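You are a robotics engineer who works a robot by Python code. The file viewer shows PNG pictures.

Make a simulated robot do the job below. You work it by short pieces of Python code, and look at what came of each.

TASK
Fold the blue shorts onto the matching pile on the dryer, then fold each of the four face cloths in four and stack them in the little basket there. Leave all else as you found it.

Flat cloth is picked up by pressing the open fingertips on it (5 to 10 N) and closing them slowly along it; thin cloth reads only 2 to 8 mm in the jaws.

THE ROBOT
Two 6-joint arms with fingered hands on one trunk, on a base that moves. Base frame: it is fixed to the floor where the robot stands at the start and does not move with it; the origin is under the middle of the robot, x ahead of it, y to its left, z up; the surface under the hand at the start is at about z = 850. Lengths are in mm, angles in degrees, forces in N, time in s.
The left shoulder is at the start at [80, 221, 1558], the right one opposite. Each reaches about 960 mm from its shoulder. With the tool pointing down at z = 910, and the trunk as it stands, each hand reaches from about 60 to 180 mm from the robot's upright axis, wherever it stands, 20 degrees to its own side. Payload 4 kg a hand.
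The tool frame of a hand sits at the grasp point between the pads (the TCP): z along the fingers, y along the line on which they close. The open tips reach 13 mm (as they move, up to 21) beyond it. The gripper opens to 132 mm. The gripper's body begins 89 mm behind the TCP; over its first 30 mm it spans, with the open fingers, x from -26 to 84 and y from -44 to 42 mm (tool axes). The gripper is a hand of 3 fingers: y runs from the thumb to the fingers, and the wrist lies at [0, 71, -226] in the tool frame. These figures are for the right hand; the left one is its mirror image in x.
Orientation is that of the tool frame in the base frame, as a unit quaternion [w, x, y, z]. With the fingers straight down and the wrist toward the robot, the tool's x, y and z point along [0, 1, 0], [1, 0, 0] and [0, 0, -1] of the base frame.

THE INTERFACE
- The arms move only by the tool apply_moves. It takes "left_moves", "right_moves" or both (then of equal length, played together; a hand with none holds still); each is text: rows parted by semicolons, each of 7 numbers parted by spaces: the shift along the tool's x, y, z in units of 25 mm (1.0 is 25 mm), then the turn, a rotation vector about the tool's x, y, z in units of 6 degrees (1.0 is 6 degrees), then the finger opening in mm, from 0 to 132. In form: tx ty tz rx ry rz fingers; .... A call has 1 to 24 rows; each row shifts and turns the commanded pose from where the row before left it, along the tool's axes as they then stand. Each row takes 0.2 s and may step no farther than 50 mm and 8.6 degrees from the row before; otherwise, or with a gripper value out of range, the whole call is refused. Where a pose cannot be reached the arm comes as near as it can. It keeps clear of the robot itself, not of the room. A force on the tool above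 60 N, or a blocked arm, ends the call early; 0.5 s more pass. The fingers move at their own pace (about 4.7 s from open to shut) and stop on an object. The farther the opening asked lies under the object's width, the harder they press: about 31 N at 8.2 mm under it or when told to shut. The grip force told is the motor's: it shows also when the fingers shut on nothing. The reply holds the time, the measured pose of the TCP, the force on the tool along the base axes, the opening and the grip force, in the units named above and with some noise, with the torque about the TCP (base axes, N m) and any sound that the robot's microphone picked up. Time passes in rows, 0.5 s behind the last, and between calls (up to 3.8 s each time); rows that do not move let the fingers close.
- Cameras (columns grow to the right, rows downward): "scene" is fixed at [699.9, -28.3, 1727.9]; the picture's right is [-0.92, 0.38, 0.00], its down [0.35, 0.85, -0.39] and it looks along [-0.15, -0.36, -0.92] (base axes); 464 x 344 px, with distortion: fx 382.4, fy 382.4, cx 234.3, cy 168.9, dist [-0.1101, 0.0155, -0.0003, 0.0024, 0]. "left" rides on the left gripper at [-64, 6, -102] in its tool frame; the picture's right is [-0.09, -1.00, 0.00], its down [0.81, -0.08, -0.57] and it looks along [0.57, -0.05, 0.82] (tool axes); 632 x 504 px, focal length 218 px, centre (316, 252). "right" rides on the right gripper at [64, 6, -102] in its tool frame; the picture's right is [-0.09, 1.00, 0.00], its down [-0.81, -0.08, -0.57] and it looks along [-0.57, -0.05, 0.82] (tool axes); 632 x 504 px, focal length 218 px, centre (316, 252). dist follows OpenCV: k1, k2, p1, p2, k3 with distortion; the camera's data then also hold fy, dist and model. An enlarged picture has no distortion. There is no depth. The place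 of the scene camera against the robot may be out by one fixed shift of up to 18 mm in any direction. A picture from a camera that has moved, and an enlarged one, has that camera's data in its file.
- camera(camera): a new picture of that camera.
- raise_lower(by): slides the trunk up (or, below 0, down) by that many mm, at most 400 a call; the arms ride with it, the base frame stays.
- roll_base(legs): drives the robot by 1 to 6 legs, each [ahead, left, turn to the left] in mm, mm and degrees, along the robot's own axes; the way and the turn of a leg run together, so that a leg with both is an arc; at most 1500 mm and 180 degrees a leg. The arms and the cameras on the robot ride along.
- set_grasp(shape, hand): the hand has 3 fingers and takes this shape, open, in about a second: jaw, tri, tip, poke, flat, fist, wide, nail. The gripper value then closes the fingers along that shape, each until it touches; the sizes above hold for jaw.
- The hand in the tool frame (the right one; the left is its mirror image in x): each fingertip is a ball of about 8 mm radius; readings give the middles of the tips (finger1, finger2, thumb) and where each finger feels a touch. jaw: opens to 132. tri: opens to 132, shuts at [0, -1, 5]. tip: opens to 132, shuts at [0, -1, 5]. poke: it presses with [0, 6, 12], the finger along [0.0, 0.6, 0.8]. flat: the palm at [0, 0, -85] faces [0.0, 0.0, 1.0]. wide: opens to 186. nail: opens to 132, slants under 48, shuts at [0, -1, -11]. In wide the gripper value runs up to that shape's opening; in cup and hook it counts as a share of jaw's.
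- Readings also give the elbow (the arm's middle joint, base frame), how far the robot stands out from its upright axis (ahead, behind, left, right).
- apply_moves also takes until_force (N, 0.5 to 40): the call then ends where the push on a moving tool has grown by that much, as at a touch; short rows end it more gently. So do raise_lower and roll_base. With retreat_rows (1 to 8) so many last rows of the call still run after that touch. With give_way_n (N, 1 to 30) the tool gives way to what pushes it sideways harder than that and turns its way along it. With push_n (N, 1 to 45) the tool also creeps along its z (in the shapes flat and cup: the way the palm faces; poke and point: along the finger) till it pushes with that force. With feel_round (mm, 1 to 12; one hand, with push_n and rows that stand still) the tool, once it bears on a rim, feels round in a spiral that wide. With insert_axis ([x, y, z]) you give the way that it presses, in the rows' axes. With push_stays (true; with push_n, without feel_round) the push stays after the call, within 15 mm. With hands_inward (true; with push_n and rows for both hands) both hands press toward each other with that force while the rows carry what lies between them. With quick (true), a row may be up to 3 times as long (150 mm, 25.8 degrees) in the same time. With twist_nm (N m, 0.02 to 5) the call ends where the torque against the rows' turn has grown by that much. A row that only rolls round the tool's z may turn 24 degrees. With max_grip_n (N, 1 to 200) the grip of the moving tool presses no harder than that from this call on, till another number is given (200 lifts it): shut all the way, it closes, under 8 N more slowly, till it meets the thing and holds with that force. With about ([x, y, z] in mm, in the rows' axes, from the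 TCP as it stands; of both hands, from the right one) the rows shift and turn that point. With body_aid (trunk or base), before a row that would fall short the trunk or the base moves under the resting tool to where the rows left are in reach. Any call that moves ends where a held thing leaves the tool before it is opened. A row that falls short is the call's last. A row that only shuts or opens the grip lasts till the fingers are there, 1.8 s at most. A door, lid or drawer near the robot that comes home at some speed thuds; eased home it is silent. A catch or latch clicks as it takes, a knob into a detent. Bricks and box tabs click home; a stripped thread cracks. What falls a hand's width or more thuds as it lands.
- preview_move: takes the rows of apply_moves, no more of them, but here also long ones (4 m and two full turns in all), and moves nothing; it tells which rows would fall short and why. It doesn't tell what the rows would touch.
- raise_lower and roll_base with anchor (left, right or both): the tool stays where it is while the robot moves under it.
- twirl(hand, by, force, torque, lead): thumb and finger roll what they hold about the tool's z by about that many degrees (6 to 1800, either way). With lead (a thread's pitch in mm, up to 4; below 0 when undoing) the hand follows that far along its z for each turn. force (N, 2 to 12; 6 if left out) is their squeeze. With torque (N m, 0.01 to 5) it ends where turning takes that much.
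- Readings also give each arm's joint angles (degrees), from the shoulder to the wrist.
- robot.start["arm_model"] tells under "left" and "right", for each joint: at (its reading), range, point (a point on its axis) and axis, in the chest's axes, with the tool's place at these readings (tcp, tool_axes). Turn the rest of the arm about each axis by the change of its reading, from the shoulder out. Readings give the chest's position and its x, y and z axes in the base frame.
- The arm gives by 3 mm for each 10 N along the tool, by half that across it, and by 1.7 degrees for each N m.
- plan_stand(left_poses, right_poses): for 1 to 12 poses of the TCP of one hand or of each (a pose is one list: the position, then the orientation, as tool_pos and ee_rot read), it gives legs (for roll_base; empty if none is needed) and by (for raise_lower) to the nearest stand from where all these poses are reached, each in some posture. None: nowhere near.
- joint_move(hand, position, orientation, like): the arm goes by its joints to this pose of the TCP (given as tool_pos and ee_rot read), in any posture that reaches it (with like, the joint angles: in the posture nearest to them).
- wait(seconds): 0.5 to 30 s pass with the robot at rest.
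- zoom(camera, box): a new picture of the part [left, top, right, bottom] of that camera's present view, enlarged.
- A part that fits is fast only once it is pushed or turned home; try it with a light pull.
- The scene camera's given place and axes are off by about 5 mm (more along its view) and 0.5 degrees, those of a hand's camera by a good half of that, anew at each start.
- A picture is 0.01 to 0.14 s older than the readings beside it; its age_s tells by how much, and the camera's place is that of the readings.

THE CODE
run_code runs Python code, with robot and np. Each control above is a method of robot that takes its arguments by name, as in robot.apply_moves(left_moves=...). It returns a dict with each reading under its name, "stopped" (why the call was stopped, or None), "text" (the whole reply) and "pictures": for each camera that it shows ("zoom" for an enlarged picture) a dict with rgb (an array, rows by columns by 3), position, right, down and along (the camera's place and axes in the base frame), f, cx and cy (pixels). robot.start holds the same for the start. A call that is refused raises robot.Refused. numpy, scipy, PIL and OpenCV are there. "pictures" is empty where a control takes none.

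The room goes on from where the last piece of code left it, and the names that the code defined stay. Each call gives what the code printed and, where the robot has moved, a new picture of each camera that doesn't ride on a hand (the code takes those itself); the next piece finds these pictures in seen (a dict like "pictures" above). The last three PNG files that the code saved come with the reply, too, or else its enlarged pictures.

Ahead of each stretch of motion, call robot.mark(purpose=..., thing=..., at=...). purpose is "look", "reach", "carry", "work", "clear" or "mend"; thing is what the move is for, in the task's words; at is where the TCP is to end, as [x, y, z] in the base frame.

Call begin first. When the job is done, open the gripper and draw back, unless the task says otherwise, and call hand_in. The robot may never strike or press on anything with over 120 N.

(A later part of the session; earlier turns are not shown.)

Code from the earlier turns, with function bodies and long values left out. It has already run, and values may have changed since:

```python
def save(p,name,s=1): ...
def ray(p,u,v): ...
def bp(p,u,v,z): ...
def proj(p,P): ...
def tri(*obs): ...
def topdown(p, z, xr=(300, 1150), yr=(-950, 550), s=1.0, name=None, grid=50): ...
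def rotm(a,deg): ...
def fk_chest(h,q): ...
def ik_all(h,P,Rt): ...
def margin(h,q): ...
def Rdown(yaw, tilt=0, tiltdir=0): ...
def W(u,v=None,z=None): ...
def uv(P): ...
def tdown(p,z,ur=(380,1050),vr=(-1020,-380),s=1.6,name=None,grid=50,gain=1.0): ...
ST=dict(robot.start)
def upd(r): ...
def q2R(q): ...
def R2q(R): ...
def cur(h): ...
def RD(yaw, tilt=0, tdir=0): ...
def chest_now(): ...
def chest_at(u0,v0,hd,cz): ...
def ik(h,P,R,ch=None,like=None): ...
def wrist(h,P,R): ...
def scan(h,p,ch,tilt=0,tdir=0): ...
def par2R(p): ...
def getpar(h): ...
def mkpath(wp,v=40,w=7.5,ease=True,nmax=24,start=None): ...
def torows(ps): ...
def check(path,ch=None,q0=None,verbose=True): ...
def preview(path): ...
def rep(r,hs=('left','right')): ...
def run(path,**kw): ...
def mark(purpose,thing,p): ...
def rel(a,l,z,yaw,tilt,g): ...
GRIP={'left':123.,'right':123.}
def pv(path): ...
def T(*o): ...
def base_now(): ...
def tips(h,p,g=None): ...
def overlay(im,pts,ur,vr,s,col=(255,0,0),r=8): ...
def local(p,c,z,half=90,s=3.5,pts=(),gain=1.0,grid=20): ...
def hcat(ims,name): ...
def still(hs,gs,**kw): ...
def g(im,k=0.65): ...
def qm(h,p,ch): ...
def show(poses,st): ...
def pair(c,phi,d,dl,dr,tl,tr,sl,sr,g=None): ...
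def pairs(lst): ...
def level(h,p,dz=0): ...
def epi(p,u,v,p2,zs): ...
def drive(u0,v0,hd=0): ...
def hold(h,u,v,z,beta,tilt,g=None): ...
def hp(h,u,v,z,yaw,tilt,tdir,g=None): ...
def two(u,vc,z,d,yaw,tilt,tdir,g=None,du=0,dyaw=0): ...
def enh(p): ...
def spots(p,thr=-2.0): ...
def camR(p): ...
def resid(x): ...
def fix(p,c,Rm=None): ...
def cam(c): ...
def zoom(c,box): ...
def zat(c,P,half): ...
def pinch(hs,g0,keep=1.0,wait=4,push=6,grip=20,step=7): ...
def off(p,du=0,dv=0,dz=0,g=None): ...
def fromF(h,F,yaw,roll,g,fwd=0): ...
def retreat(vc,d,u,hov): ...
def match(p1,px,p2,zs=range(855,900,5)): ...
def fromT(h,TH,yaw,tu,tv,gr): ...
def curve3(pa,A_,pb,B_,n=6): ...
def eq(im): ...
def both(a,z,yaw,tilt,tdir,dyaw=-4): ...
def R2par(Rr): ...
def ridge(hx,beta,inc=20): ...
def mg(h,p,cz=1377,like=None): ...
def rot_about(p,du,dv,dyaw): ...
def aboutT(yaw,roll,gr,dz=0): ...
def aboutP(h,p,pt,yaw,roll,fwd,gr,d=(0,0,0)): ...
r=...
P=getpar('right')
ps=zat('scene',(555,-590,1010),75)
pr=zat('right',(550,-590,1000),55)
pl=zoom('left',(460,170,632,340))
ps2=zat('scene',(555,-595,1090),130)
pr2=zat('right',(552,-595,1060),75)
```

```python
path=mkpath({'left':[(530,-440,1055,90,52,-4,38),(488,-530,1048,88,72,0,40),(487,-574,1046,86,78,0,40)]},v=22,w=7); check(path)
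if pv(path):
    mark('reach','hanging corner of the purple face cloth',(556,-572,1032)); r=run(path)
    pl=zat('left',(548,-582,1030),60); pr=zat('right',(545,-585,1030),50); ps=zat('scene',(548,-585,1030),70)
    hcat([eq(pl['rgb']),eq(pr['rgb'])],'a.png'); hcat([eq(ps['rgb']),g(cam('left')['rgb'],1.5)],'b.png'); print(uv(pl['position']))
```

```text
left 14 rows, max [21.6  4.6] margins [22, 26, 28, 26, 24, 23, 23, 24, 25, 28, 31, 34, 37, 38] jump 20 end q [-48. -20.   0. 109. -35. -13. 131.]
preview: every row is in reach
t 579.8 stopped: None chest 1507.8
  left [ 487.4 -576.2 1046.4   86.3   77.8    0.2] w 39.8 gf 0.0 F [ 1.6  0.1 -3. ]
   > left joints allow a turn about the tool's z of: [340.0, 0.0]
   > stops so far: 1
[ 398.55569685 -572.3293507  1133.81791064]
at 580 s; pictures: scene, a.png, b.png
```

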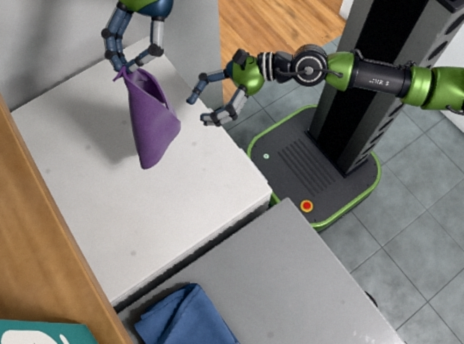

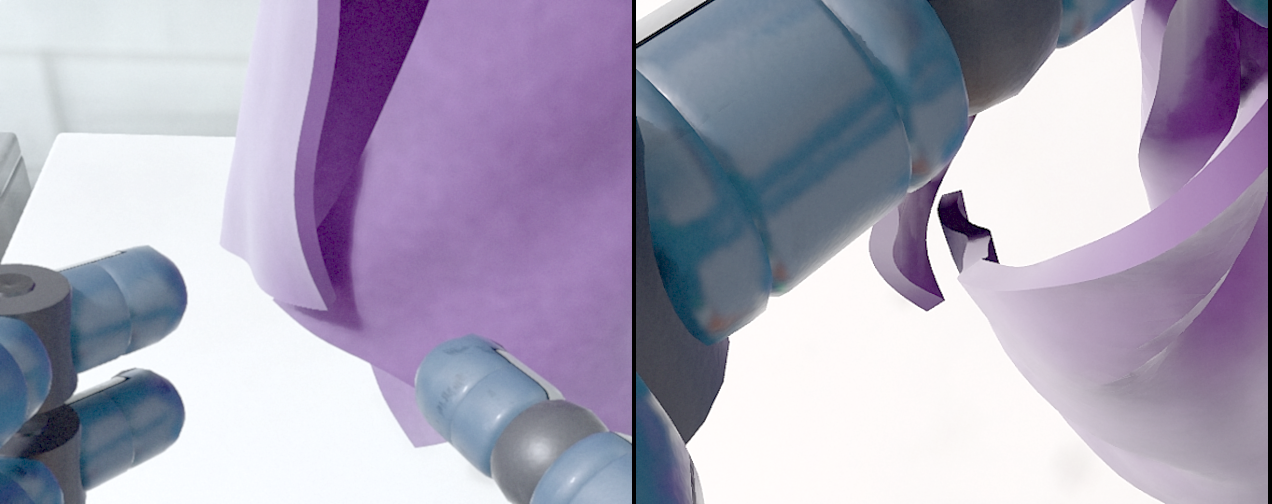

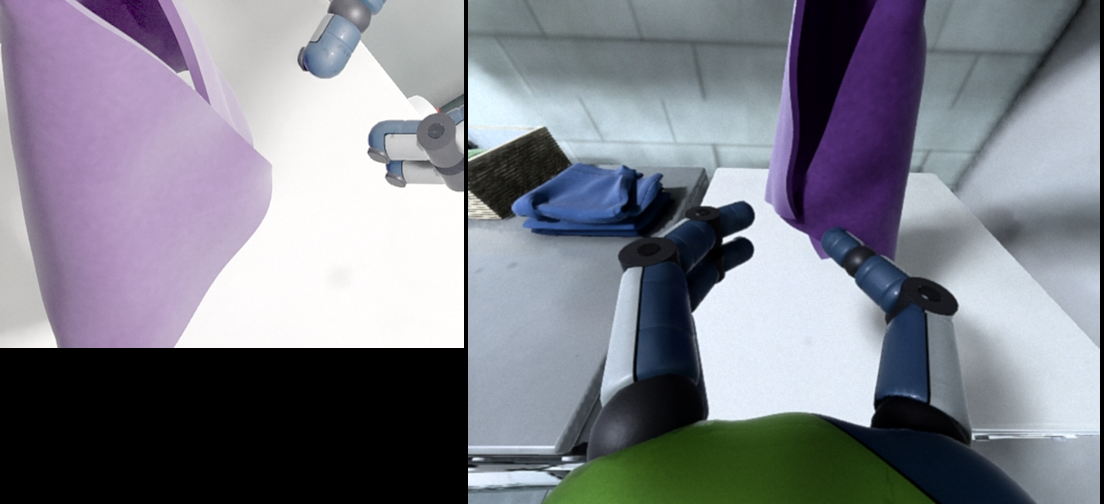

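```python
print('corner l/r',T((pl,326,307),(pr,935-636,304)),' l/s',T((pl,326,307),(ps,272,167)))
print('L edge (left+scene)'); _=curve3(pl,[(326,307),(310,250),(304,190),(312,110),(326,40),(330,0)],ps,[(272,167),(215,110),(140,45),(85,0)],6)
print('L side edge (left+scene)'); _=curve3(pl,[(320,310),(275,300),(257,282),(250,260),(220,245)],ps,[(272,167),(269,205),(250,240),(215,280),(190,325),(172,348)],5)
print('R edge (left+right)'); _=curve3(pl,[(428,0),(395,75),(360,152),(318,228)],pr,[(1268-636,110),(1200-636,200),(1100-636,262),(1010-636,280),(965-636,272),(975-636,245),(948-636,200)],5)
print('R corner',T((pl,273,300),(pr,950-636,196)))
```

```text
corner l/r (array([ 534.8, -584.5, 1024.1]), [0.6, 0.6])  l/s (array([ 533. , -583.8, 1025.7]), [0.0, 0.0])
L edge (left+scene)
(array([ 533. , -583.8, 1025.7]), [0.0, 0.0])
(array([ 536.3, -579.5, 1039.6]), [0.1, 0.1])
(array([ 539.7, -577.6, 1052.4]), [0.1, 0.1])
(array([ 543.1, -578.5, 1064.1]), [0.0, 0.0])
(array([ 546.2, -580.1, 1074.8]), [0.0, 0.0])
(array([ 549.1, -581.2, 1084.7]), [0.0, 0.0])
L side edge (left+scene)
(array([ 534.2, -582.6, 1023.9]), [0.1, 0.1])
(array([ 540. , -575.4, 1021.1]), [0.1, 0.1])
(array([ 549.7, -568.8, 1018.1]), [0.0, 0.0])
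(array([ 548.7, -565.5, 1027.2]), [0.0, 0.0])
(array([ 594.7, -554.8,  999.6]), [0.2, 0.2])
R edge (left+right)
(array([ 547.9, -599. , 1085.6]), [0.0, 0.0])
(array([ 549.3, -595.9, 1074.7]), [0.1, 0.1])
(array([ 549.8, -592.4, 1062.8]), [0.1, 0.1])
(array([ 550.7, -587.7, 1049.4]), [0.0, 0.0])
(array([ 552.1, -581.8, 1034.1]), [0.1, 0.1])
R corner (array([ 554.8, -572.3, 1009.8]), [0.9, 0.9])
at 580 s; pictures: none, as the robot has not moved
```

```python
wp=[tuple(fromT('left',t,86,78,0,30)) for t in ((518,-594,1045),(535,-589,1044.5),(546,-581,1044),(556,-574,1043))]
path=mkpath({'left':wp},v=9,w=5); check(path)
if pv(path):
    r=run(path)
    pl=zat('left',(552,-575,1040),50); pr=zat('right',(548,-578,1040),50); ps=zat('scene',(550,-575,1040),60)
    hcat([eq(pl['rgb']),eq(pr['rgb'])],'a.png'); hcat([eq(ps['rgb'])],'b.png')
```

```text
left 10 rows, max [8.7 0.1] margins [38, 38, 39, 39, 40, 41, 41, 41, 42, 42] jump 8 end q [-35. -15.   0. 105.  26. -13.  68.]
preview: every row is in reach
t 582.4 stopped: None chest 1507.8
  left [ 552.5 -550.4 1045.    86.2   78.4    0.2] w 29.2 gf 0.0 F [ 1.4 -0.3 -2.5]
   > left joints allow a turn about the tool's z of: [320.0, 0.0]
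   > stops so far: 1
at 583 s; pictures: scene, a.png, b.png
```

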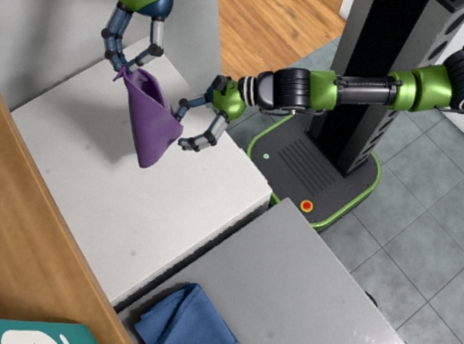

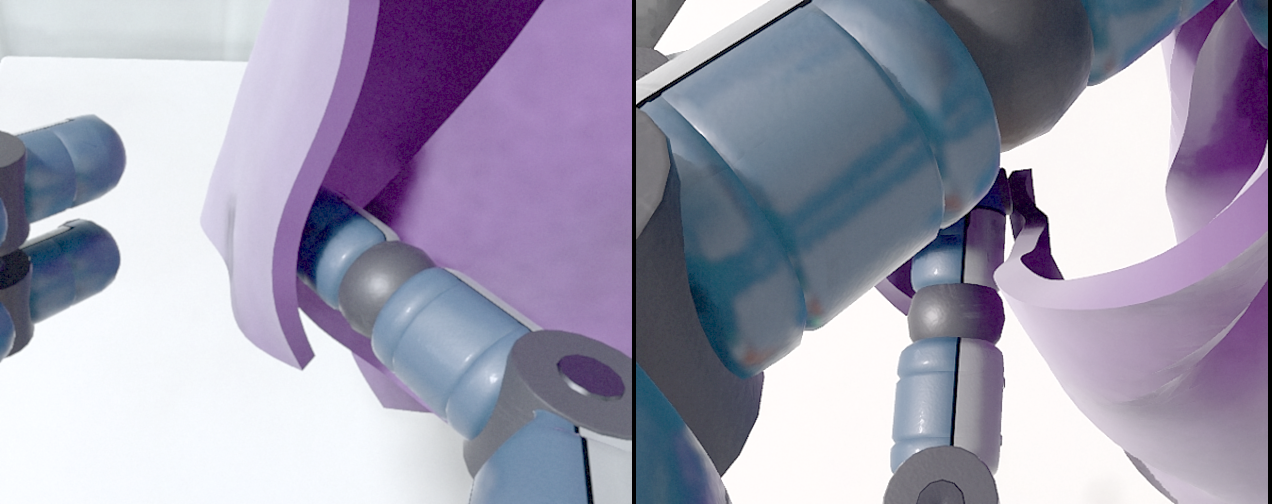

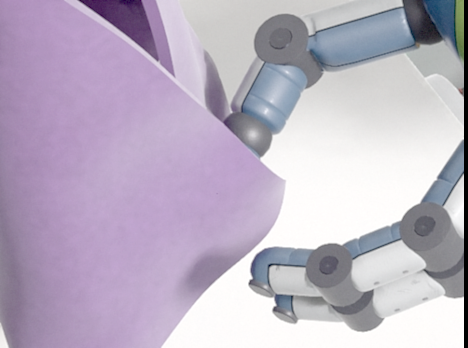

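```python
rows=[];prev=30
for x in (24,18,12,6,0):
    rows.append('0 %.4f 0 0 0 0 %.1f'%(-0.85*(prev-max(x,5))/2/25,x)); prev=max(x,5)
rows+=['0 0 0 0 0 0 0']*3
r=robot.apply_moves(left_moves='; '.join(rows),max_grip_n=20); GRIP['left']=0.; rep(r); print(ST['left_fingertips'])
pl=zat('left',(555,-562,1040),50); ps=zat('scene',(553,-565,1040),60); hcat([eq(pl['rgb']),eq(ps['rgb'])],'a.png')
```

```text
t 585.9 stopped: None chest 1507.8
  left [ 552.1 -560.3 1044.4   86.2   78.3    0.2] w 0.0 gf 19.5 F [ 1.2 -0.9 -2.9]
  right [ 587.1 -624.2 1209.1  -57.8   46.8   27.2] w 10.0 gf 20.5 F [-0.6 -0.1 -0.9]
   > left_mean force: [1.55, -0.8, -2.95]
   > right_mean force: [-0.68, -0.29, -0.83]
   > left joints allow a turn about the tool's z of: [330.0, -10.0]
   > stops so far: 1
[[-12.2, 7.4, 5.7], [12.0, 6.2, 5.9], [-0.4, -7.1, 5.1]]
at 586 s; pictures: scene, a.png
```

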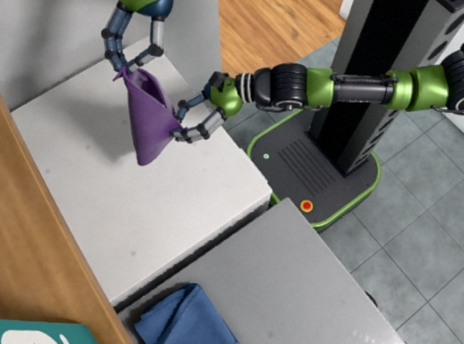

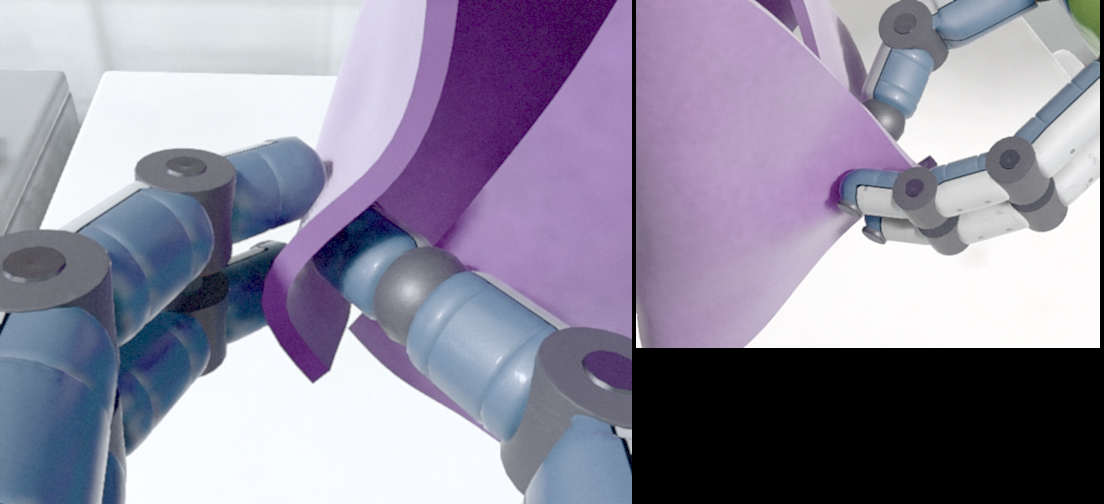

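```python
path=mkpath({'left':[(556,-515,1075,62,70,-5,0),(566,-475,1112,32,58,-10,0),(575,-459,1128,10,50,-12,0)],
             'right':[(587,-626,1190,-55,47,31,0),(586,-632,1155,-50,47,39,0),(585,-637,1128,-45,46.7,46.7,0)]},v=14,w=7); check(path)
if pv(path):
    mark('work','purple face cloth',path['left'][-1]); r=run(path)
    pl=cam('left'); pr=cam('right'); hcat([g(pl['rgb'],1.5),g(pr['rgb'],1.5)],'a.png')
    ps=zat('scene',(585,-555,1020),170); hcat([eq(ps['rgb'])],'b.png')
```

```text
left 14 rows, max [13.   6.5] margins [42, 39, 35, 32, 29, 26, 24, 22, 21, 21, 13, 7, 3, 1] jump 10 end q [ -13.    4.    0.  124.   16. -114.   25.]
right 14 rows, max [8.3 2.2] margins [13, 13, 14, 14, 14, 14, 14, 14, 13, 13, 12, 12, 11, 11] jump 4 end q [  11.    4.    0.  107.   75. -104.   33.]
preview: every row is in reach
t 591.3 stopped: None chest 1507.8
  left [ 575.6 -459.7 1128.2    9.6   49.9  -12. ] w 0.0 gf 19.9 F [ 0.5 -0.5 -2.2]
  right [ 584.9 -637.2 1127.9  -44.8   46.6   46.6] w 10.0 gf 19.6 F [-1.  -0.1 -0.6]
   > left joints allow a turn about the tool's z of: [0.0, -140.0]
   > right joints allow a turn about the tool's z of: [130.0, -200.0]
   > stops so far: 1
at 592 s; pictures: scene, a.png, b.png
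```

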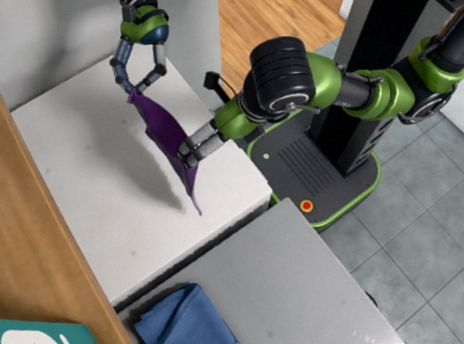

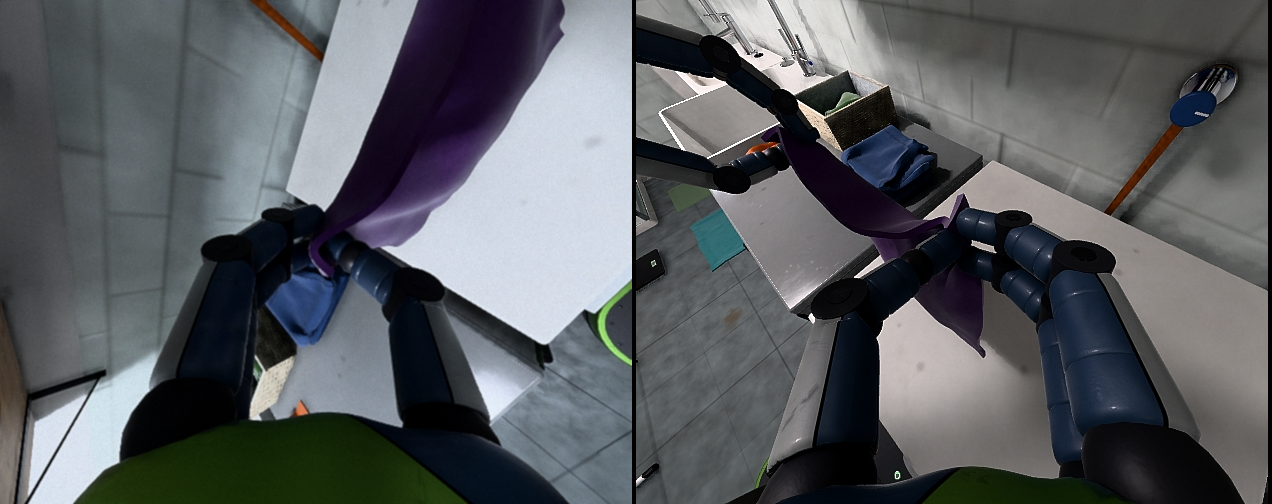

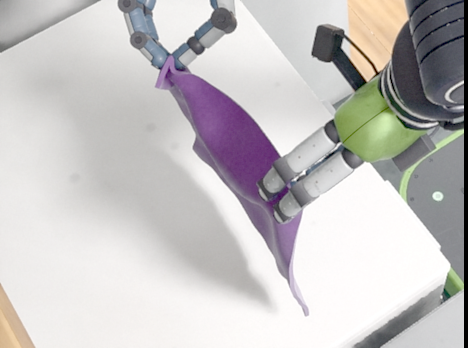

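```python
print('BR',T((pr,985-636,355),(pl,563,31)))
print('BL',[uv(bp(ps,307,316,z)).round() for z in (895,905)])
pz=zat('right',(585,-680,900),70); pz2=zat('left',(585,-560,900),150); hcat([eq(pz['rgb']),eq(pz2['rgb'])],'a.png')
dv=-14
path=mkpath({'left':[(572,-459+dv*.4,1100,10,51,-12,0),(580,-459+dv,1076,10,52,-12,0),(622,-459+dv,1056,10,54,-12,0),(700,-459+dv,1002,8,54,-10,0),(738,-459+dv,960,6,52,-8,0)],
             'right':[hp('right',580,-637+dv*.4,1100,45,66,-45,0),hp('right',588,-637+dv,1076,45,66,-45,0),hp('right',630,-637+dv,1056,45,66,-45,0),hp('right',706,-637+dv,1002,36,62,-45,0),hp('right',744,-637+dv,960,22,58,-47,0)]},v=14,w=6); check(path); ok=pv(path)
```

```text
BR (array([ 574.9, -677.3,  905.9]), [2.3, 2.3])
BL [array([ 597., -430.,  895.]), array([ 598., -427.,  905.])]
left 21 rows, max [13.3  1. ] margins [2, 4, 7, 10, 12, 15, 17, 18, 20, 21, 22, 23, 25, 26, 28, 30, 31, 33, 34, 35, 36] jump 4 end q [-13.  21.   0.  71.   9. -79.  14.]
right 21 rows, max [13.3  3.6] margins [11, 11, 11, 11, 11, 12, 13, 13, 14, 15, 15, 16, 16, 17, 18, 19, 20, 21, 22, 24, 25] jump 6 end q [  7.  37.   0.  37.  51. -90. -12.]
preview: every row is in reach
at 594 s; pictures: scene, a.png
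```

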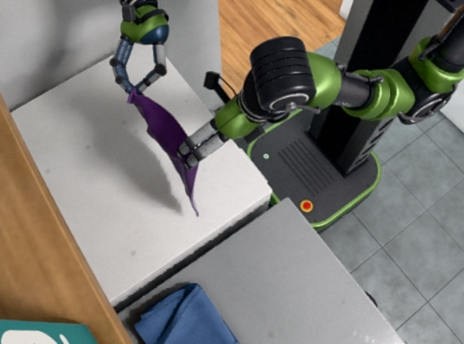

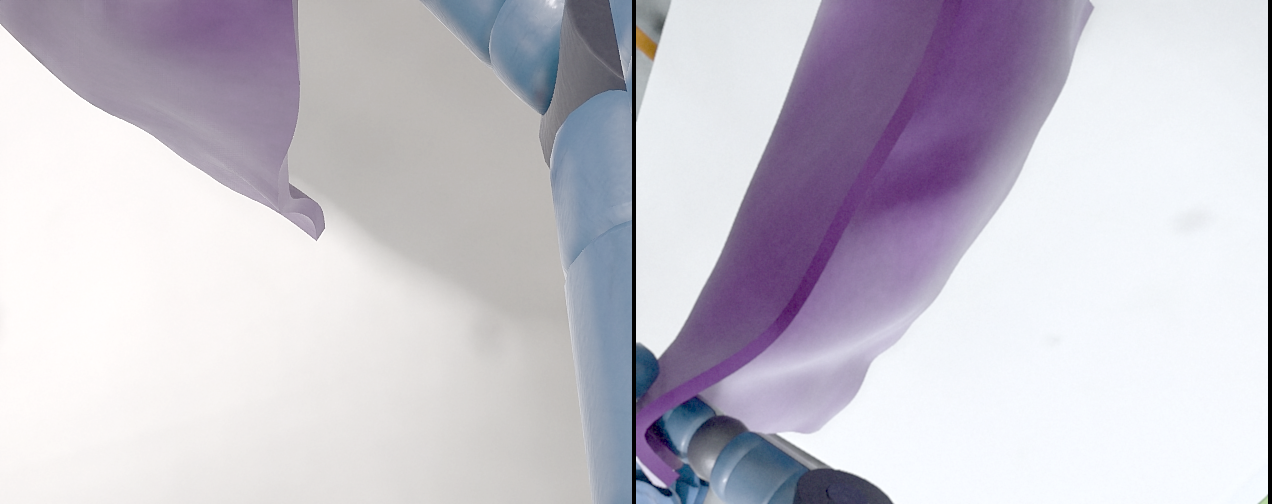

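```python
mark('work','purple face cloth',path['left'][-1]); r=run(path)
pl=cam('left'); pr=cam('right'); hcat([g(pl['rgb'],1.5),g(pr['rgb'],1.5)],'a.png')
ps=zat('scene',(660,-560,870),190); hcat([g(ps['rgb'],1.5),tdown(ps,854,(540,800),(-720,-400),1.9,grid=20,gain=1.6)],'b.png')
```

```text
t 598.9 stopped: None chest 1507.8
  left [ 738.1 -473.8  959.6    6.3   52.    -8.1] w 0.0 gf 20.6 F [ 1.7 -0.9 -2.5]
  right [ 744.1 -649.8  959.4  -22.5   39.7   42.4] w 9.8 gf 20.1 F [-1.  -0.1 -0.5]
   > left joints allow a turn about the tool's z of: [190.0, -140.0]
   > right joints allow a turn about the tool's z of: [170.0, -160.0]
   > stops so far: 1
at 599 s; pictures: scene, a.png, b.png
```

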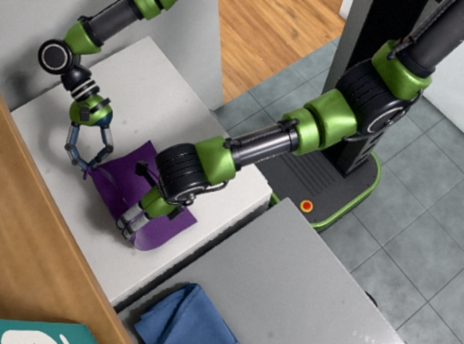

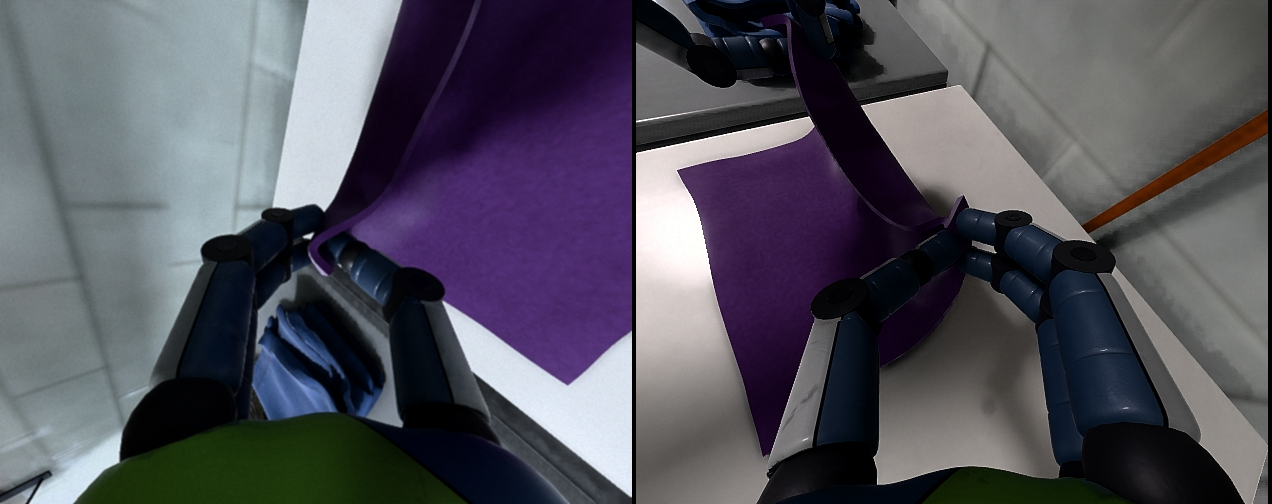

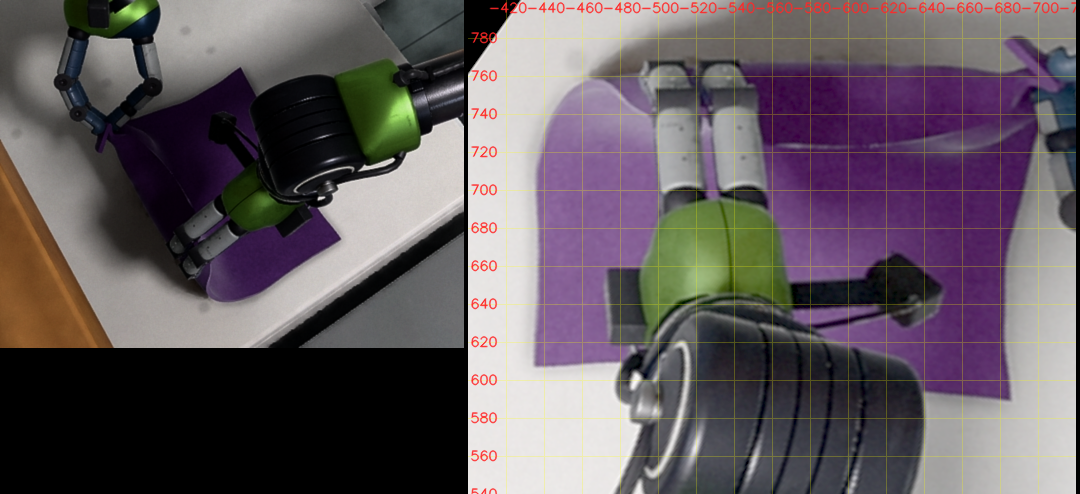

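```python
Lf=np.array([630,-463.]); Rf=np.array([619,-644.]); eu=np.array([0.997,-0.072])
def both2(a,z,lt,yaw,tilt,tdir,dy=-2):
    l=Lf+a*eu; r_=Rf+a*eu
    return (l[0],l[1],z,-2,lt,-4,0),hp('right',r_[0],r_[1],z,yaw-dy,tilt,tdir-dy,0)
path=mkpath(pairs([both2(88,962,46,-22,52,-52),both2(54,951,48,-52,52,-57),both2(25,931,52,-66,52,-58),both2(9,908,55,-72,51,-58),both2(2,888,56,-75,50,-58)]),v=11,w=7); check(path)
if pv(path):
    mark('work','purple face cloth',path['left'][-1]); r=run(path)
    pl=cam('left'); pr=cam('right'); hcat([eq(pl['rgb']),eq(pr['rgb'])],'a.png')
    ps=zat('scene',(660,-560,880),170); hcat([g(ps['rgb'],1.7),tdown(ps,858,(540,780),(-720,-400),1.9,grid=20,gain=1.6)],'b.png')
```

```text
left 20 rows, max [10.7  2.8] margins [35, 33, 31, 29, 27, 26, 25, 25, 25, 26, 27, 28, 30, 32, 35, 37, 40, 42, 44, 45] jump 3 end q [-19.   4.   0.  81.  -3. -70.  17.]
right 20 rows, max [10.7  6.8] margins [24, 23, 22, 21, 20, 19, 19, 20, 21, 23, 25, 27, 30, 32, 35, 37, 39, 41, 42, 43] jump 5 end q [ -3.   8.   0.  79.   3. -71. -66.]
preview: every row is in reach
t 603.4 stopped: None chest 1507.8
  left [ 631.6 -462.2  888.1   -2.2   55.7   -3.8] w 0.0 gf 20.4 F [ 1.3 -1.3 -2.4]
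  right [ 621.1 -644.5  888.1   73.2   28.1   41.5] w 9.6 gf 20.5 F [-0.3  0.5 -0.2]
   > left joints allow a turn about the tool's z of: [190.0, -140.0]
   > right joints allow a turn about the tool's z of: [260.0, -70.0]
   > stops so far: 1
at 604 s; pictures: scene, a.png, b.png
```

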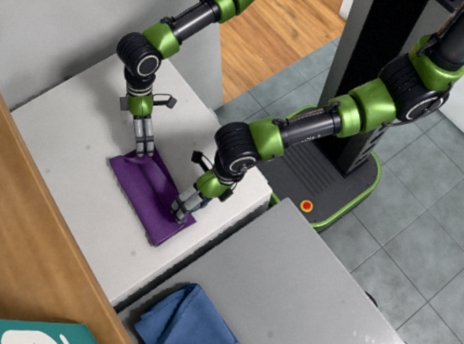

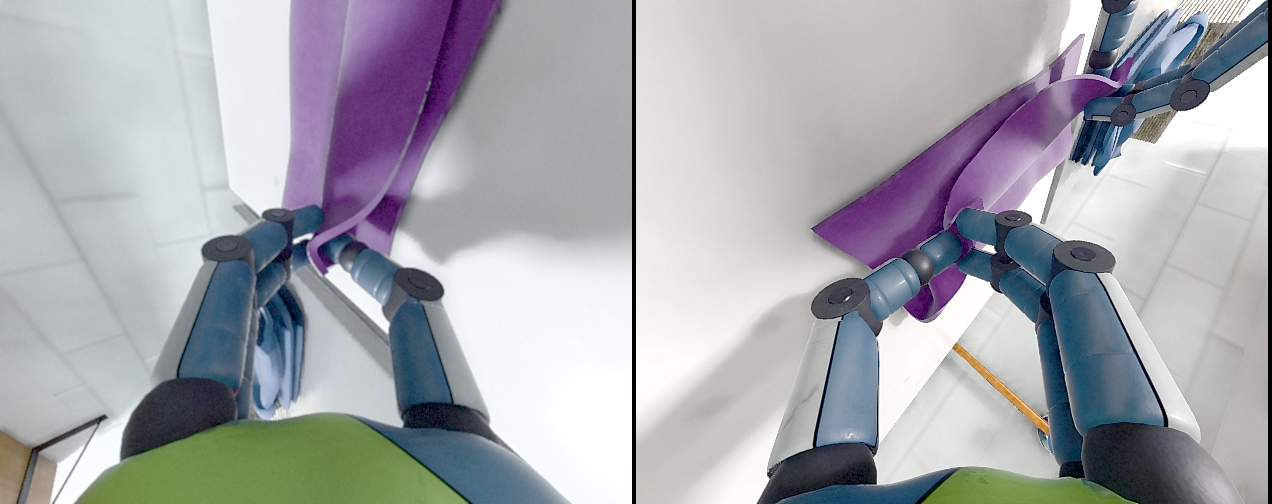

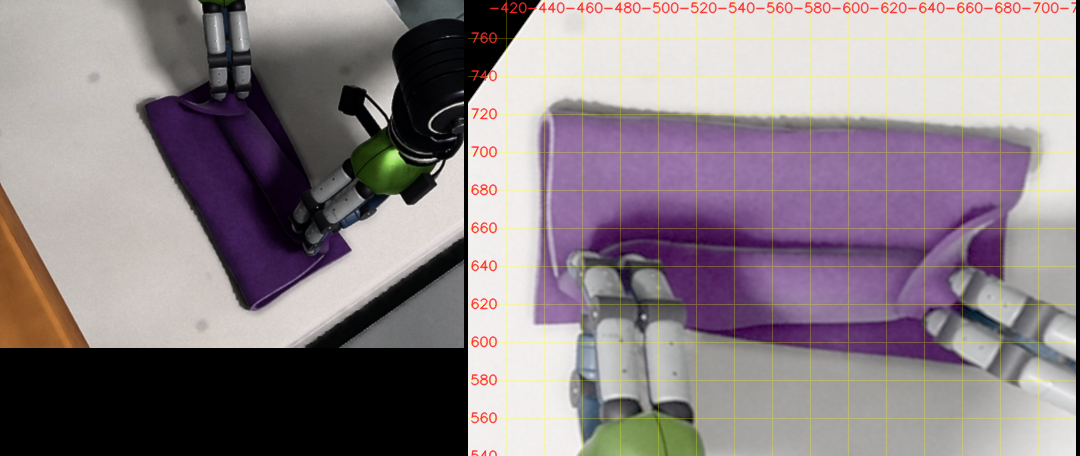

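```python
path=mkpath({'left':[(606,-458,887,-2,56,-4,28),(580,-456,905,2,54,-4,32),(595,-490,955,35,42,-6,48),(645,-560,955,85,24,0,60)],
             'right':[hp('right',603,-672,888,-70,50,-54,28),hp('right',580,-698,908,-56,49,-48,32),hp('right',570,-742,965,2,50,-24,36),hp('right',590,-775,1010,58,46,-12,36)]},v=22,w=7.6,nmax=48)
check(path)
if pv(path):
    mark('clear','purple face cloth',path['left'][-1])
    still(('left','right'),[26,26,26,26]); r=run(path)
    pl=cam('left'); pr=zat('right',(650,-570,865),170); ps=zat('scene',(650,-570,865),170)
    hcat([tdown(pl,858,(540,780),(-740,-400),2.3,grid=20,gain=1.6)],'a.png'); hcat([tdown(pr,858,(540,780),(-740,-400),2.3,grid=20,gain=1.6)],'b.png');hcat([g(ps['rgb'],1.5),g(pr['rgb'],1.4)],'c.png')
```

```text
left 20 rows, max [17.6  7.4] margins [45, 45, 44, 41, 38, 35, 33, 31, 30, 29, 28, 29, 30, 32, 34, 36, 40, 43, 45, 47] jump 8 end q [-21.  17.   0.  80.  33. -68.  92.]
right 20 rows, max [21.1  7.4] margins [43, 42, 40, 34, 30, 26, 24, 22, 20, 18, 17, 15, 13, 13, 12, 13, 14, 15, 17, 17] jump 7 end q [ 17.  -0.   0. 105.  47. -97.  35.]
preview: every row is in reach
t 606.1 stopped: None chest 1507.8
  left [ 631.7 -462.   888.1   -2.2   55.7   -3.8] w 27.2 gf 0.0 F [ 0.8 -0.6 -2.4]
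  right [ 621.  -644.7  888.2   73.2   28.1   41.4] w 27.2 gf 0.1 F [-0.3 -0.3 -0.2]
   > left_mean force: [1.42, -0.77, -2.35]
   > right_mean force: [-0.4, -0.17, -0.13]
   > left joints allow a turn about the tool's z of: [190.0, -140.0]
   > right joints allow a turn about the tool's z of: [260.0, -70.0]
   > stops so far: 1
t 610.7 stopped: None chest 1507.8
  left [ 645.1 -560.1  955.7   85.    24.3   -0.3] w 59.2 gf 0.1 F [ 0.6  0.1 -0.7]
  right [ 590.6 -775.4 1010.1  -57.9   44.7    9.7] w 35.4 gf 0.0 F [-0.6  0.9 -0.4]
   > left joints allow a turn about the tool's z of: [290.0, -60.0]
   > right joints allow a turn about the tool's z of: [120.0, -210.0]
   > stops so far: 1
at 611 s; pictures: scene, a.png, b.png, c.png
```

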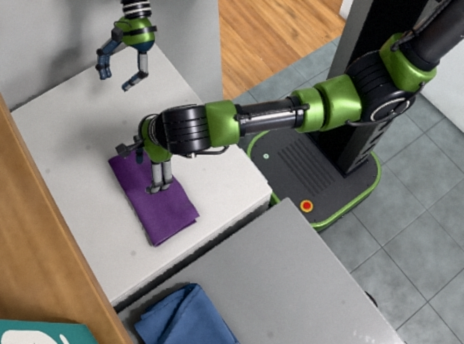

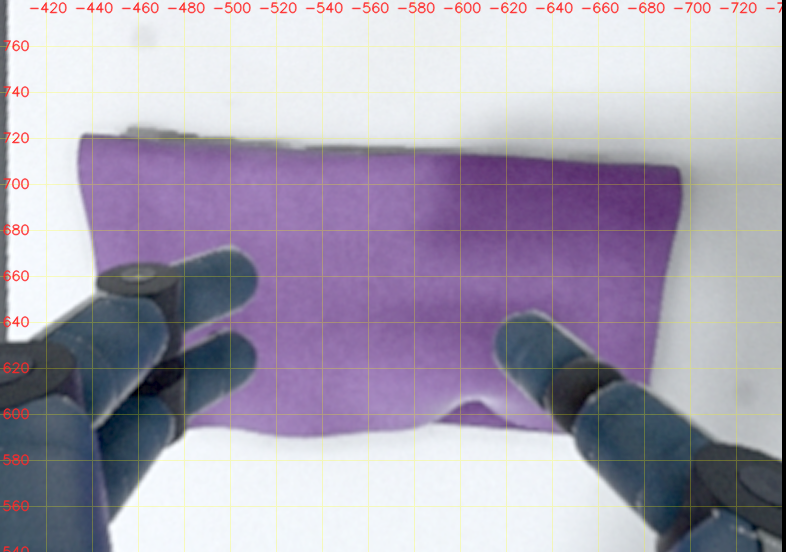

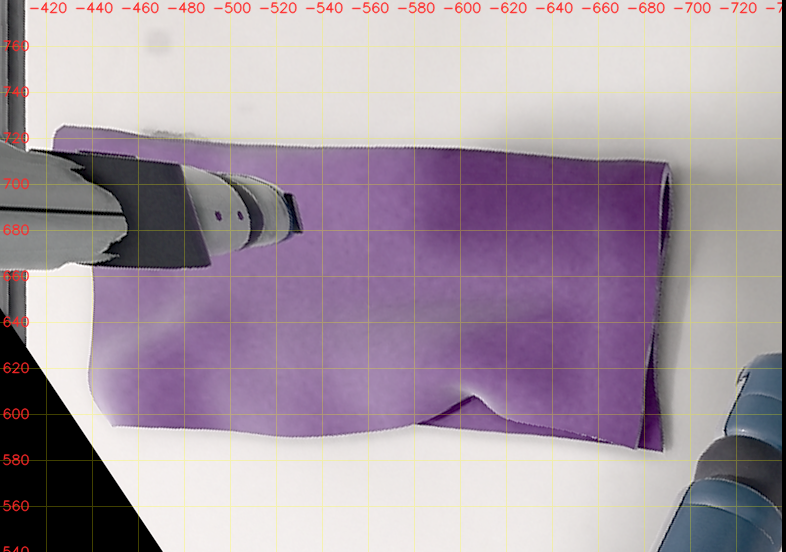

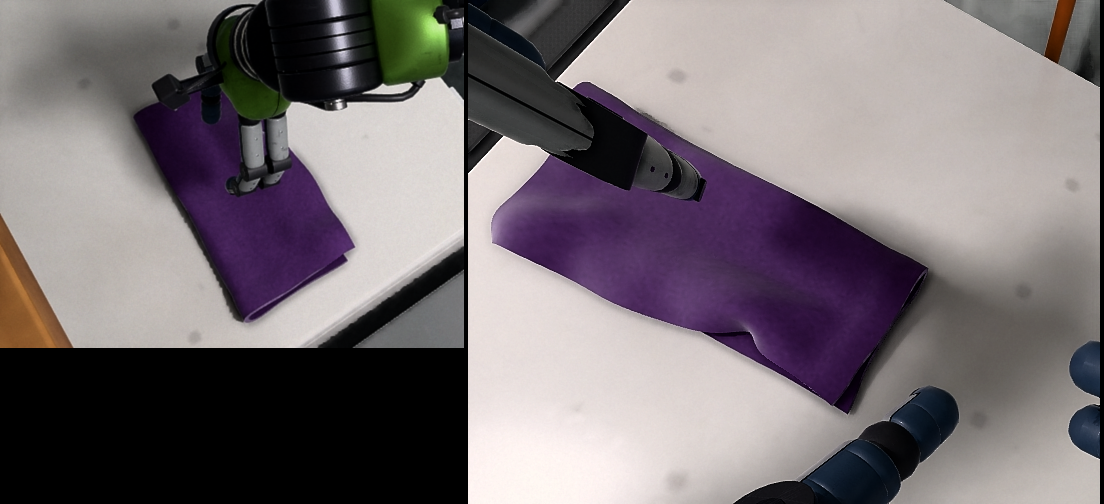

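```python
P=level('left',(650,-563,875,87,20,-1,60)); print(P.round(1),[uv(t).round() for t in tips('left',P)])
path=mkpath({'left':[off(P,-1,0,22),tuple(P)]},v=18,w=6); check(path)
mark('reach','middle of the purple face cloth',P); r=run(path)
r=pinch(('left',),60,keep=0,push=7,grip=15)
pl=zat('left',(654,-563,865),120); pr=zat('right',(650,-565,865),150)
hcat([g(pl['rgb'],1.5),g(pr['rgb'],1.4)],'a.png')
```

```text
[ 650.  -563.   875.    87.    20.2    2.8   60. ] [array([ 642., -524.,  869.]), array([ 665., -526.,  877.]), array([ 650., -601.,  869.])]
left 7 rows, max [15.6  1.7] margins [47, 48, 50, 52, 54, 56, 57] jump 4 end q [-21.  22.   0.  61.  34. -57.  89.]
t 612.5 stopped: None chest 1507.8
  left [ 649.6 -563.5  874.6   86.9   20.2    2.8] w 59.2 gf 0.1 F [ 1.2 -0.6 -0.5]
   > left joints allow a turn about the tool's z of: [120.0, -50.0]
   > stops so far: 1
t 617.6 stopped: None chest 1507.8
  left [ 654.9 -563.2  869.4   86.9   20.4    2.9] w 15.6 gf 15.2 F [-0.2  1.3  7.6]
   > left_mean force: [-0.11, 0.46, 5.91]
   > right_mean force: [-0.94, 0.45, -0.55]
   > left joints allow a turn about the tool's z of: [90.0, -50.0]
   > stops so far: 1
[[[-12.1, 10.9, 3.8], [12.5, 12.4, 2.9], [0.5, -10.8, 0.8]]]
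at 618 s; pictures: scene, a.png
```

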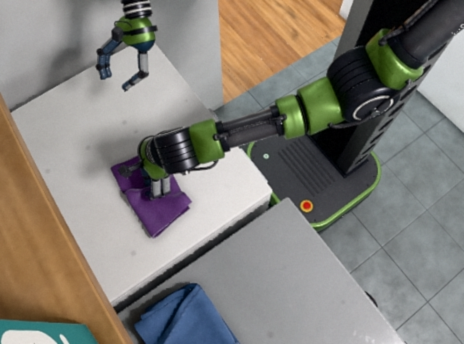

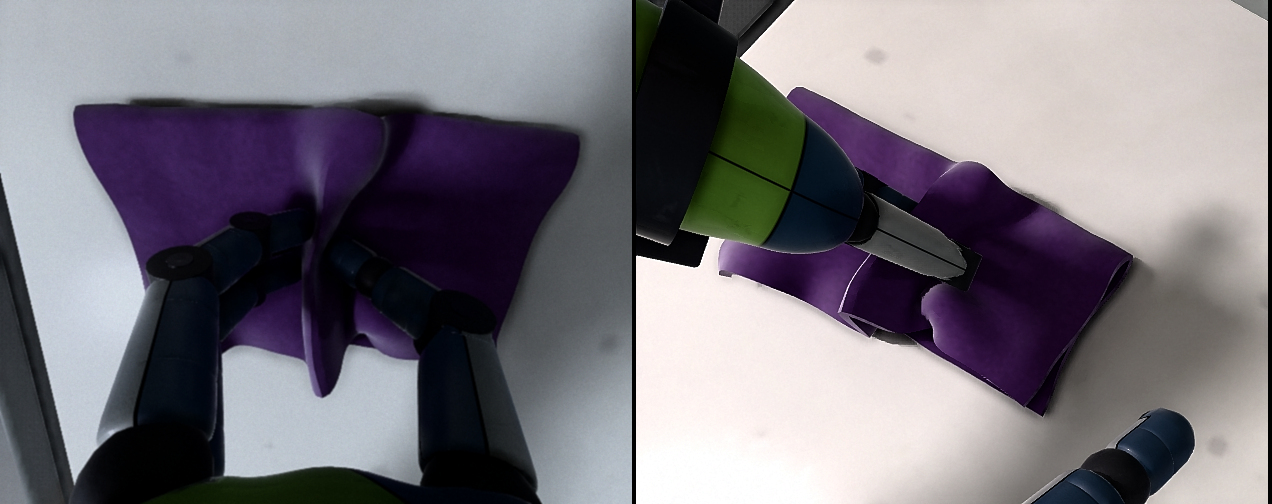

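```python
path=mkpath({'left':[(655,-562,900,87,21,2,0),(646,-520,1010,88,27,1,0),(622,-410,1172,90,40,0,0)],
             'right':[(589,-772,1018,-58,45,10,36),(584,-755,1050,-60,48,10,36),(575,-720,1095,-65,50,10,36)]},v=22,w=6)
check(path)
if pv(path):
    mark('work','purple face cloth',path['left'][-1]); r=run(path)
    if not r['stopped'] and ST['left_grip_width']>6:
        robot.mark(purpose='carry',thing='purple face cloth',at=[float(round(x)) for x in W((815,248,1045))])
        r=drive(24,-20)
        if not r['stopped']: r=robot.raise_lower(by=-128); rep(r)
    pl=cam('left'); pr=cam('right'); hcat([g(pl['rgb'],1.5),g(pr['rgb'],1.4)],'a.png')
```

```text
left 18 rows, max [21.5  1.5] margins [57, 55, 52, 49, 47, 45, 43, 40, 38, 37, 35, 33, 31, 29, 28, 26, 24, 24] jump 5 end q [ -3.   9.   0. 123.  38. -90.  93.]
right 18 rows, max [6.7 0.8] margins [17, 17, 17, 17, 17, 17, 18, 18, 18, 19, 19, 19, 20, 20, 20, 21, 21, 21] jump 1 end q [ 10.  -4.   0. 121.  50. -93.  50.]
preview: every row is in reach
t 621.9 stopped: None chest 1507.8
  left [ 621.5 -408.9 1167.7   90.1   39.6   -0. ] w 11.8 gf 14.7 F [ 0.6 -0.9 -2. ]
  right [ 575.1 -720.  1094.3  -65.    50.2    9.6] w 35.4 gf 0.0 F [-0.6  0.1 -0.9]
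   > left joints allow a turn about the tool's z of: [30.0, -70.0]
   > right joints allow a turn about the tool's z of: [100.0, -230.0]
   > stops so far: 1
t 625.1 stopped: None chest 1507.8
  left [ 612.3  115.5 1167.9   91.2   39.7    0.7] w 11.8 gf 14.4 F [ 1.2 -1.1 -1.2]
  right [ 572.8 -195.9 1094.3  -63.9   49.9   10.9] w 35.4 gf 0.0 F [-0.4  0.4 -0.9]
   > stops so far: 1
base [ 18.4 -26.8   1. ]
t 627.2 stopped: None chest 1379.8
  left [ 612.2  117.3 1040.2   91.2   39.7    0.7] w 11.8 gf 15.2 F [ 1.2 -0.3 -1.9]
  right [ 572.5 -194.   967.9  -63.8   49.9   10.8] w 35.4 gf 0.0 F [-0.6  0.6 -0.7]
   > stops so far: 1
at 627 s; pictures: scene, a.png
```

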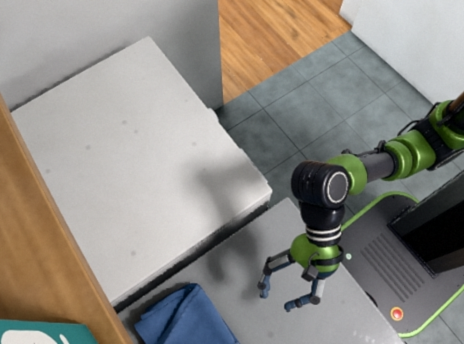

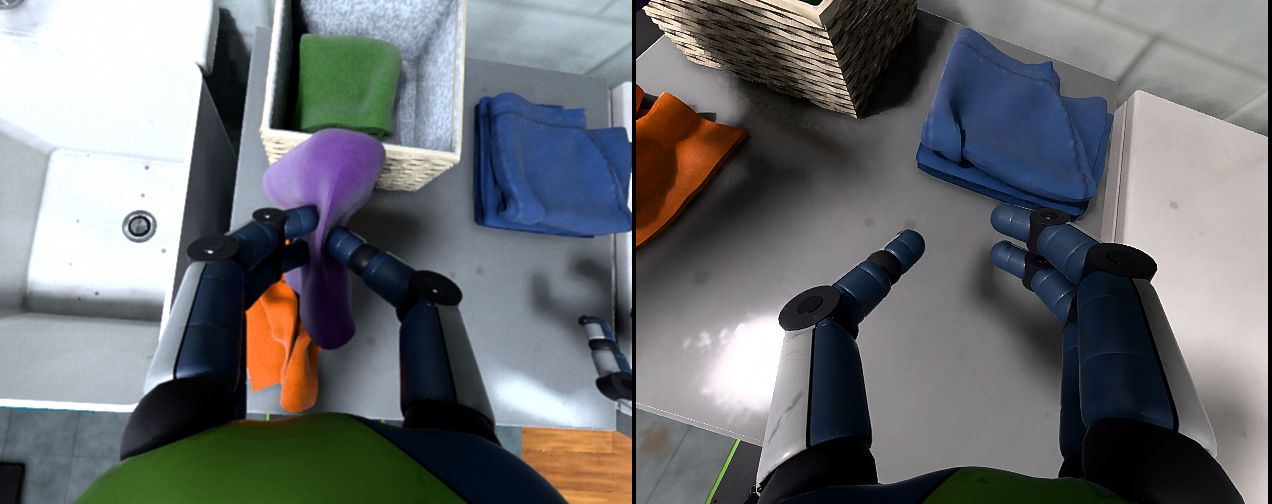

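```python
path=mkpath({'left':[(622,215,1045,90,38,4,0),(700,256,1048,90,35,10,0),(812,250,1042,90,31,16,0),(830,230,1026,90,28,20,0),(830,195,1003,90,27,24,0),(830,159,980,90,26,28,0)],
             'right':[(590,-185,980,-70,46,12,36),(615,-172,995,-78,42,15,36),(645,-155,1012,-86,38,17,36),(657,-148,1018,-89,36,18,36),(660,-145,1020,-90,36,18,36),(660,-145,1020,-90,36,18,36)]},v=19,w=5,nmax=48)
check(path)
if pv(path):
    mark('carry','purple face cloth',(830,62,932)); r=run(path)
    pl=cam('left'); pr=zat('right',(830,130,930),130); hcat([g(pl['rgb'],1.5),eq(pr['rgb'])],'a.png')
```

```text
left 25 rows, max [18.1  2.8] margins [24, 23, 21, 19, 17, 16, 14, 14, 14, 14, 15, 16, 17, 18, 20, 21, 23, 25, 27, 29, 31, 32, 34, 36, 37] jump 6 end q [ -8.  47.   0.  56.  10. -78.  88.]
right 25 rows, max [9.6 2.6] margins [21, 21, 21, 21, 21, 21, 21, 21, 22, 22, 22, 23, 23, 24, 24, 25, 25, 26, 27, 27, 28, 28, 28, 28, 28] jump 3 end q [  6.  14.   0. 108.  60. -87.  88.]
preview: every row is in reach
t 633.6 stopped: None chest 1380.0
  left [829.8 164.8 983.1  90.   26.2  27.3] w 12.0 gf 14.8 F [ 1.4  1.  -0.8]
  right [ 660.  -144.8 1018.8  -89.8   36.2   18.2] w 35.4 gf 0.1 F [-0.3 -0.2 -0.7]
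   > left joints allow a turn about the tool's z of: [60.0, -70.0]
   > right joints allow a turn about the tool's z of: [70.0, -40.0]
   > stops so far: 1
t 634.3 stopped: None chest 1380.0
  left [829.6 158.9 980.3  89.9  26.   28.1] w 12.0 gf 14.9 F [1.3 0.9 0.3]
  right [ 660.  -144.9 1018.9  -89.8   36.2   18.2] w 35.4 gf 0.1 F [-0.3 -0.1 -0.6]
   > left joints allow a turn about the tool's z of: [50.0, -70.0]
   > right joints allow a turn about the tool's z of: [70.0, -40.0]
   > stops so far: 1
at 634 s; pictures: scene, a.png
```

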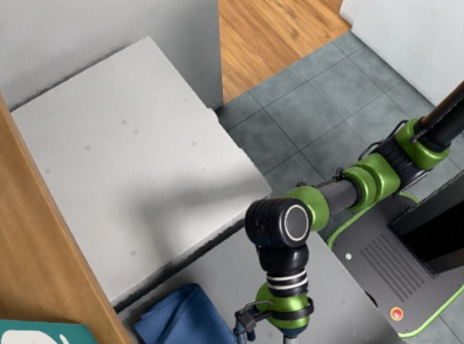

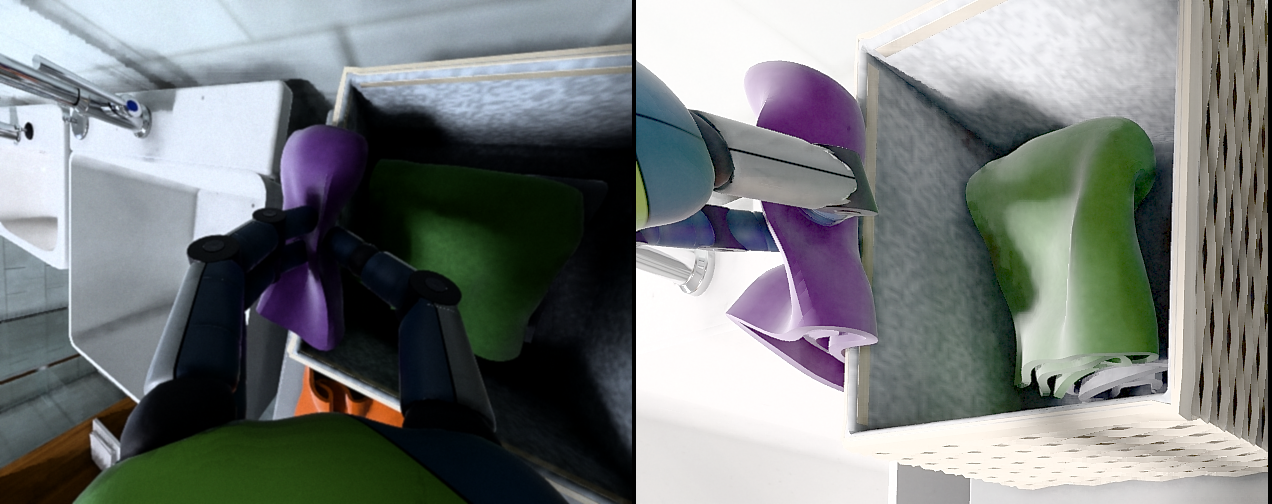

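```python
import inspect
print(getpar('left'),getpar('right'))
```

```text
[829.59660201 158.85275553 980.3         89.88125665  26.02628505  28.13899772   0.        ] [ 660.02399547 -144.88652595 1018.9         -89.78011221   36.18224604   18.20030753   36.        ]
at 634 s; pictures: none, as the robot has not moved
```

```python
a=zat('right',(830,130,920),135); b=zat('scene',(830,130,920),150); c=cam('left')
print(type(a), a.keys() if isinstance(a,dict) else None)
hcat([g(a['rgb'],0.8),g(b['rgb'],0.8)],'s1.png')
s=cam('scene')
import cv2
hcat([cv2.resize(s['rgb'],None,fx=2,fy=2),c['rgb']],'s2.png')
```

```text
<class 'dict'> dict_keys(['position', 'right', 'down', 'along', 'f', 'cx', 'cy', 'age_s', 'rgb'])
at 634 s; pictures: s1.png, s2.png
```

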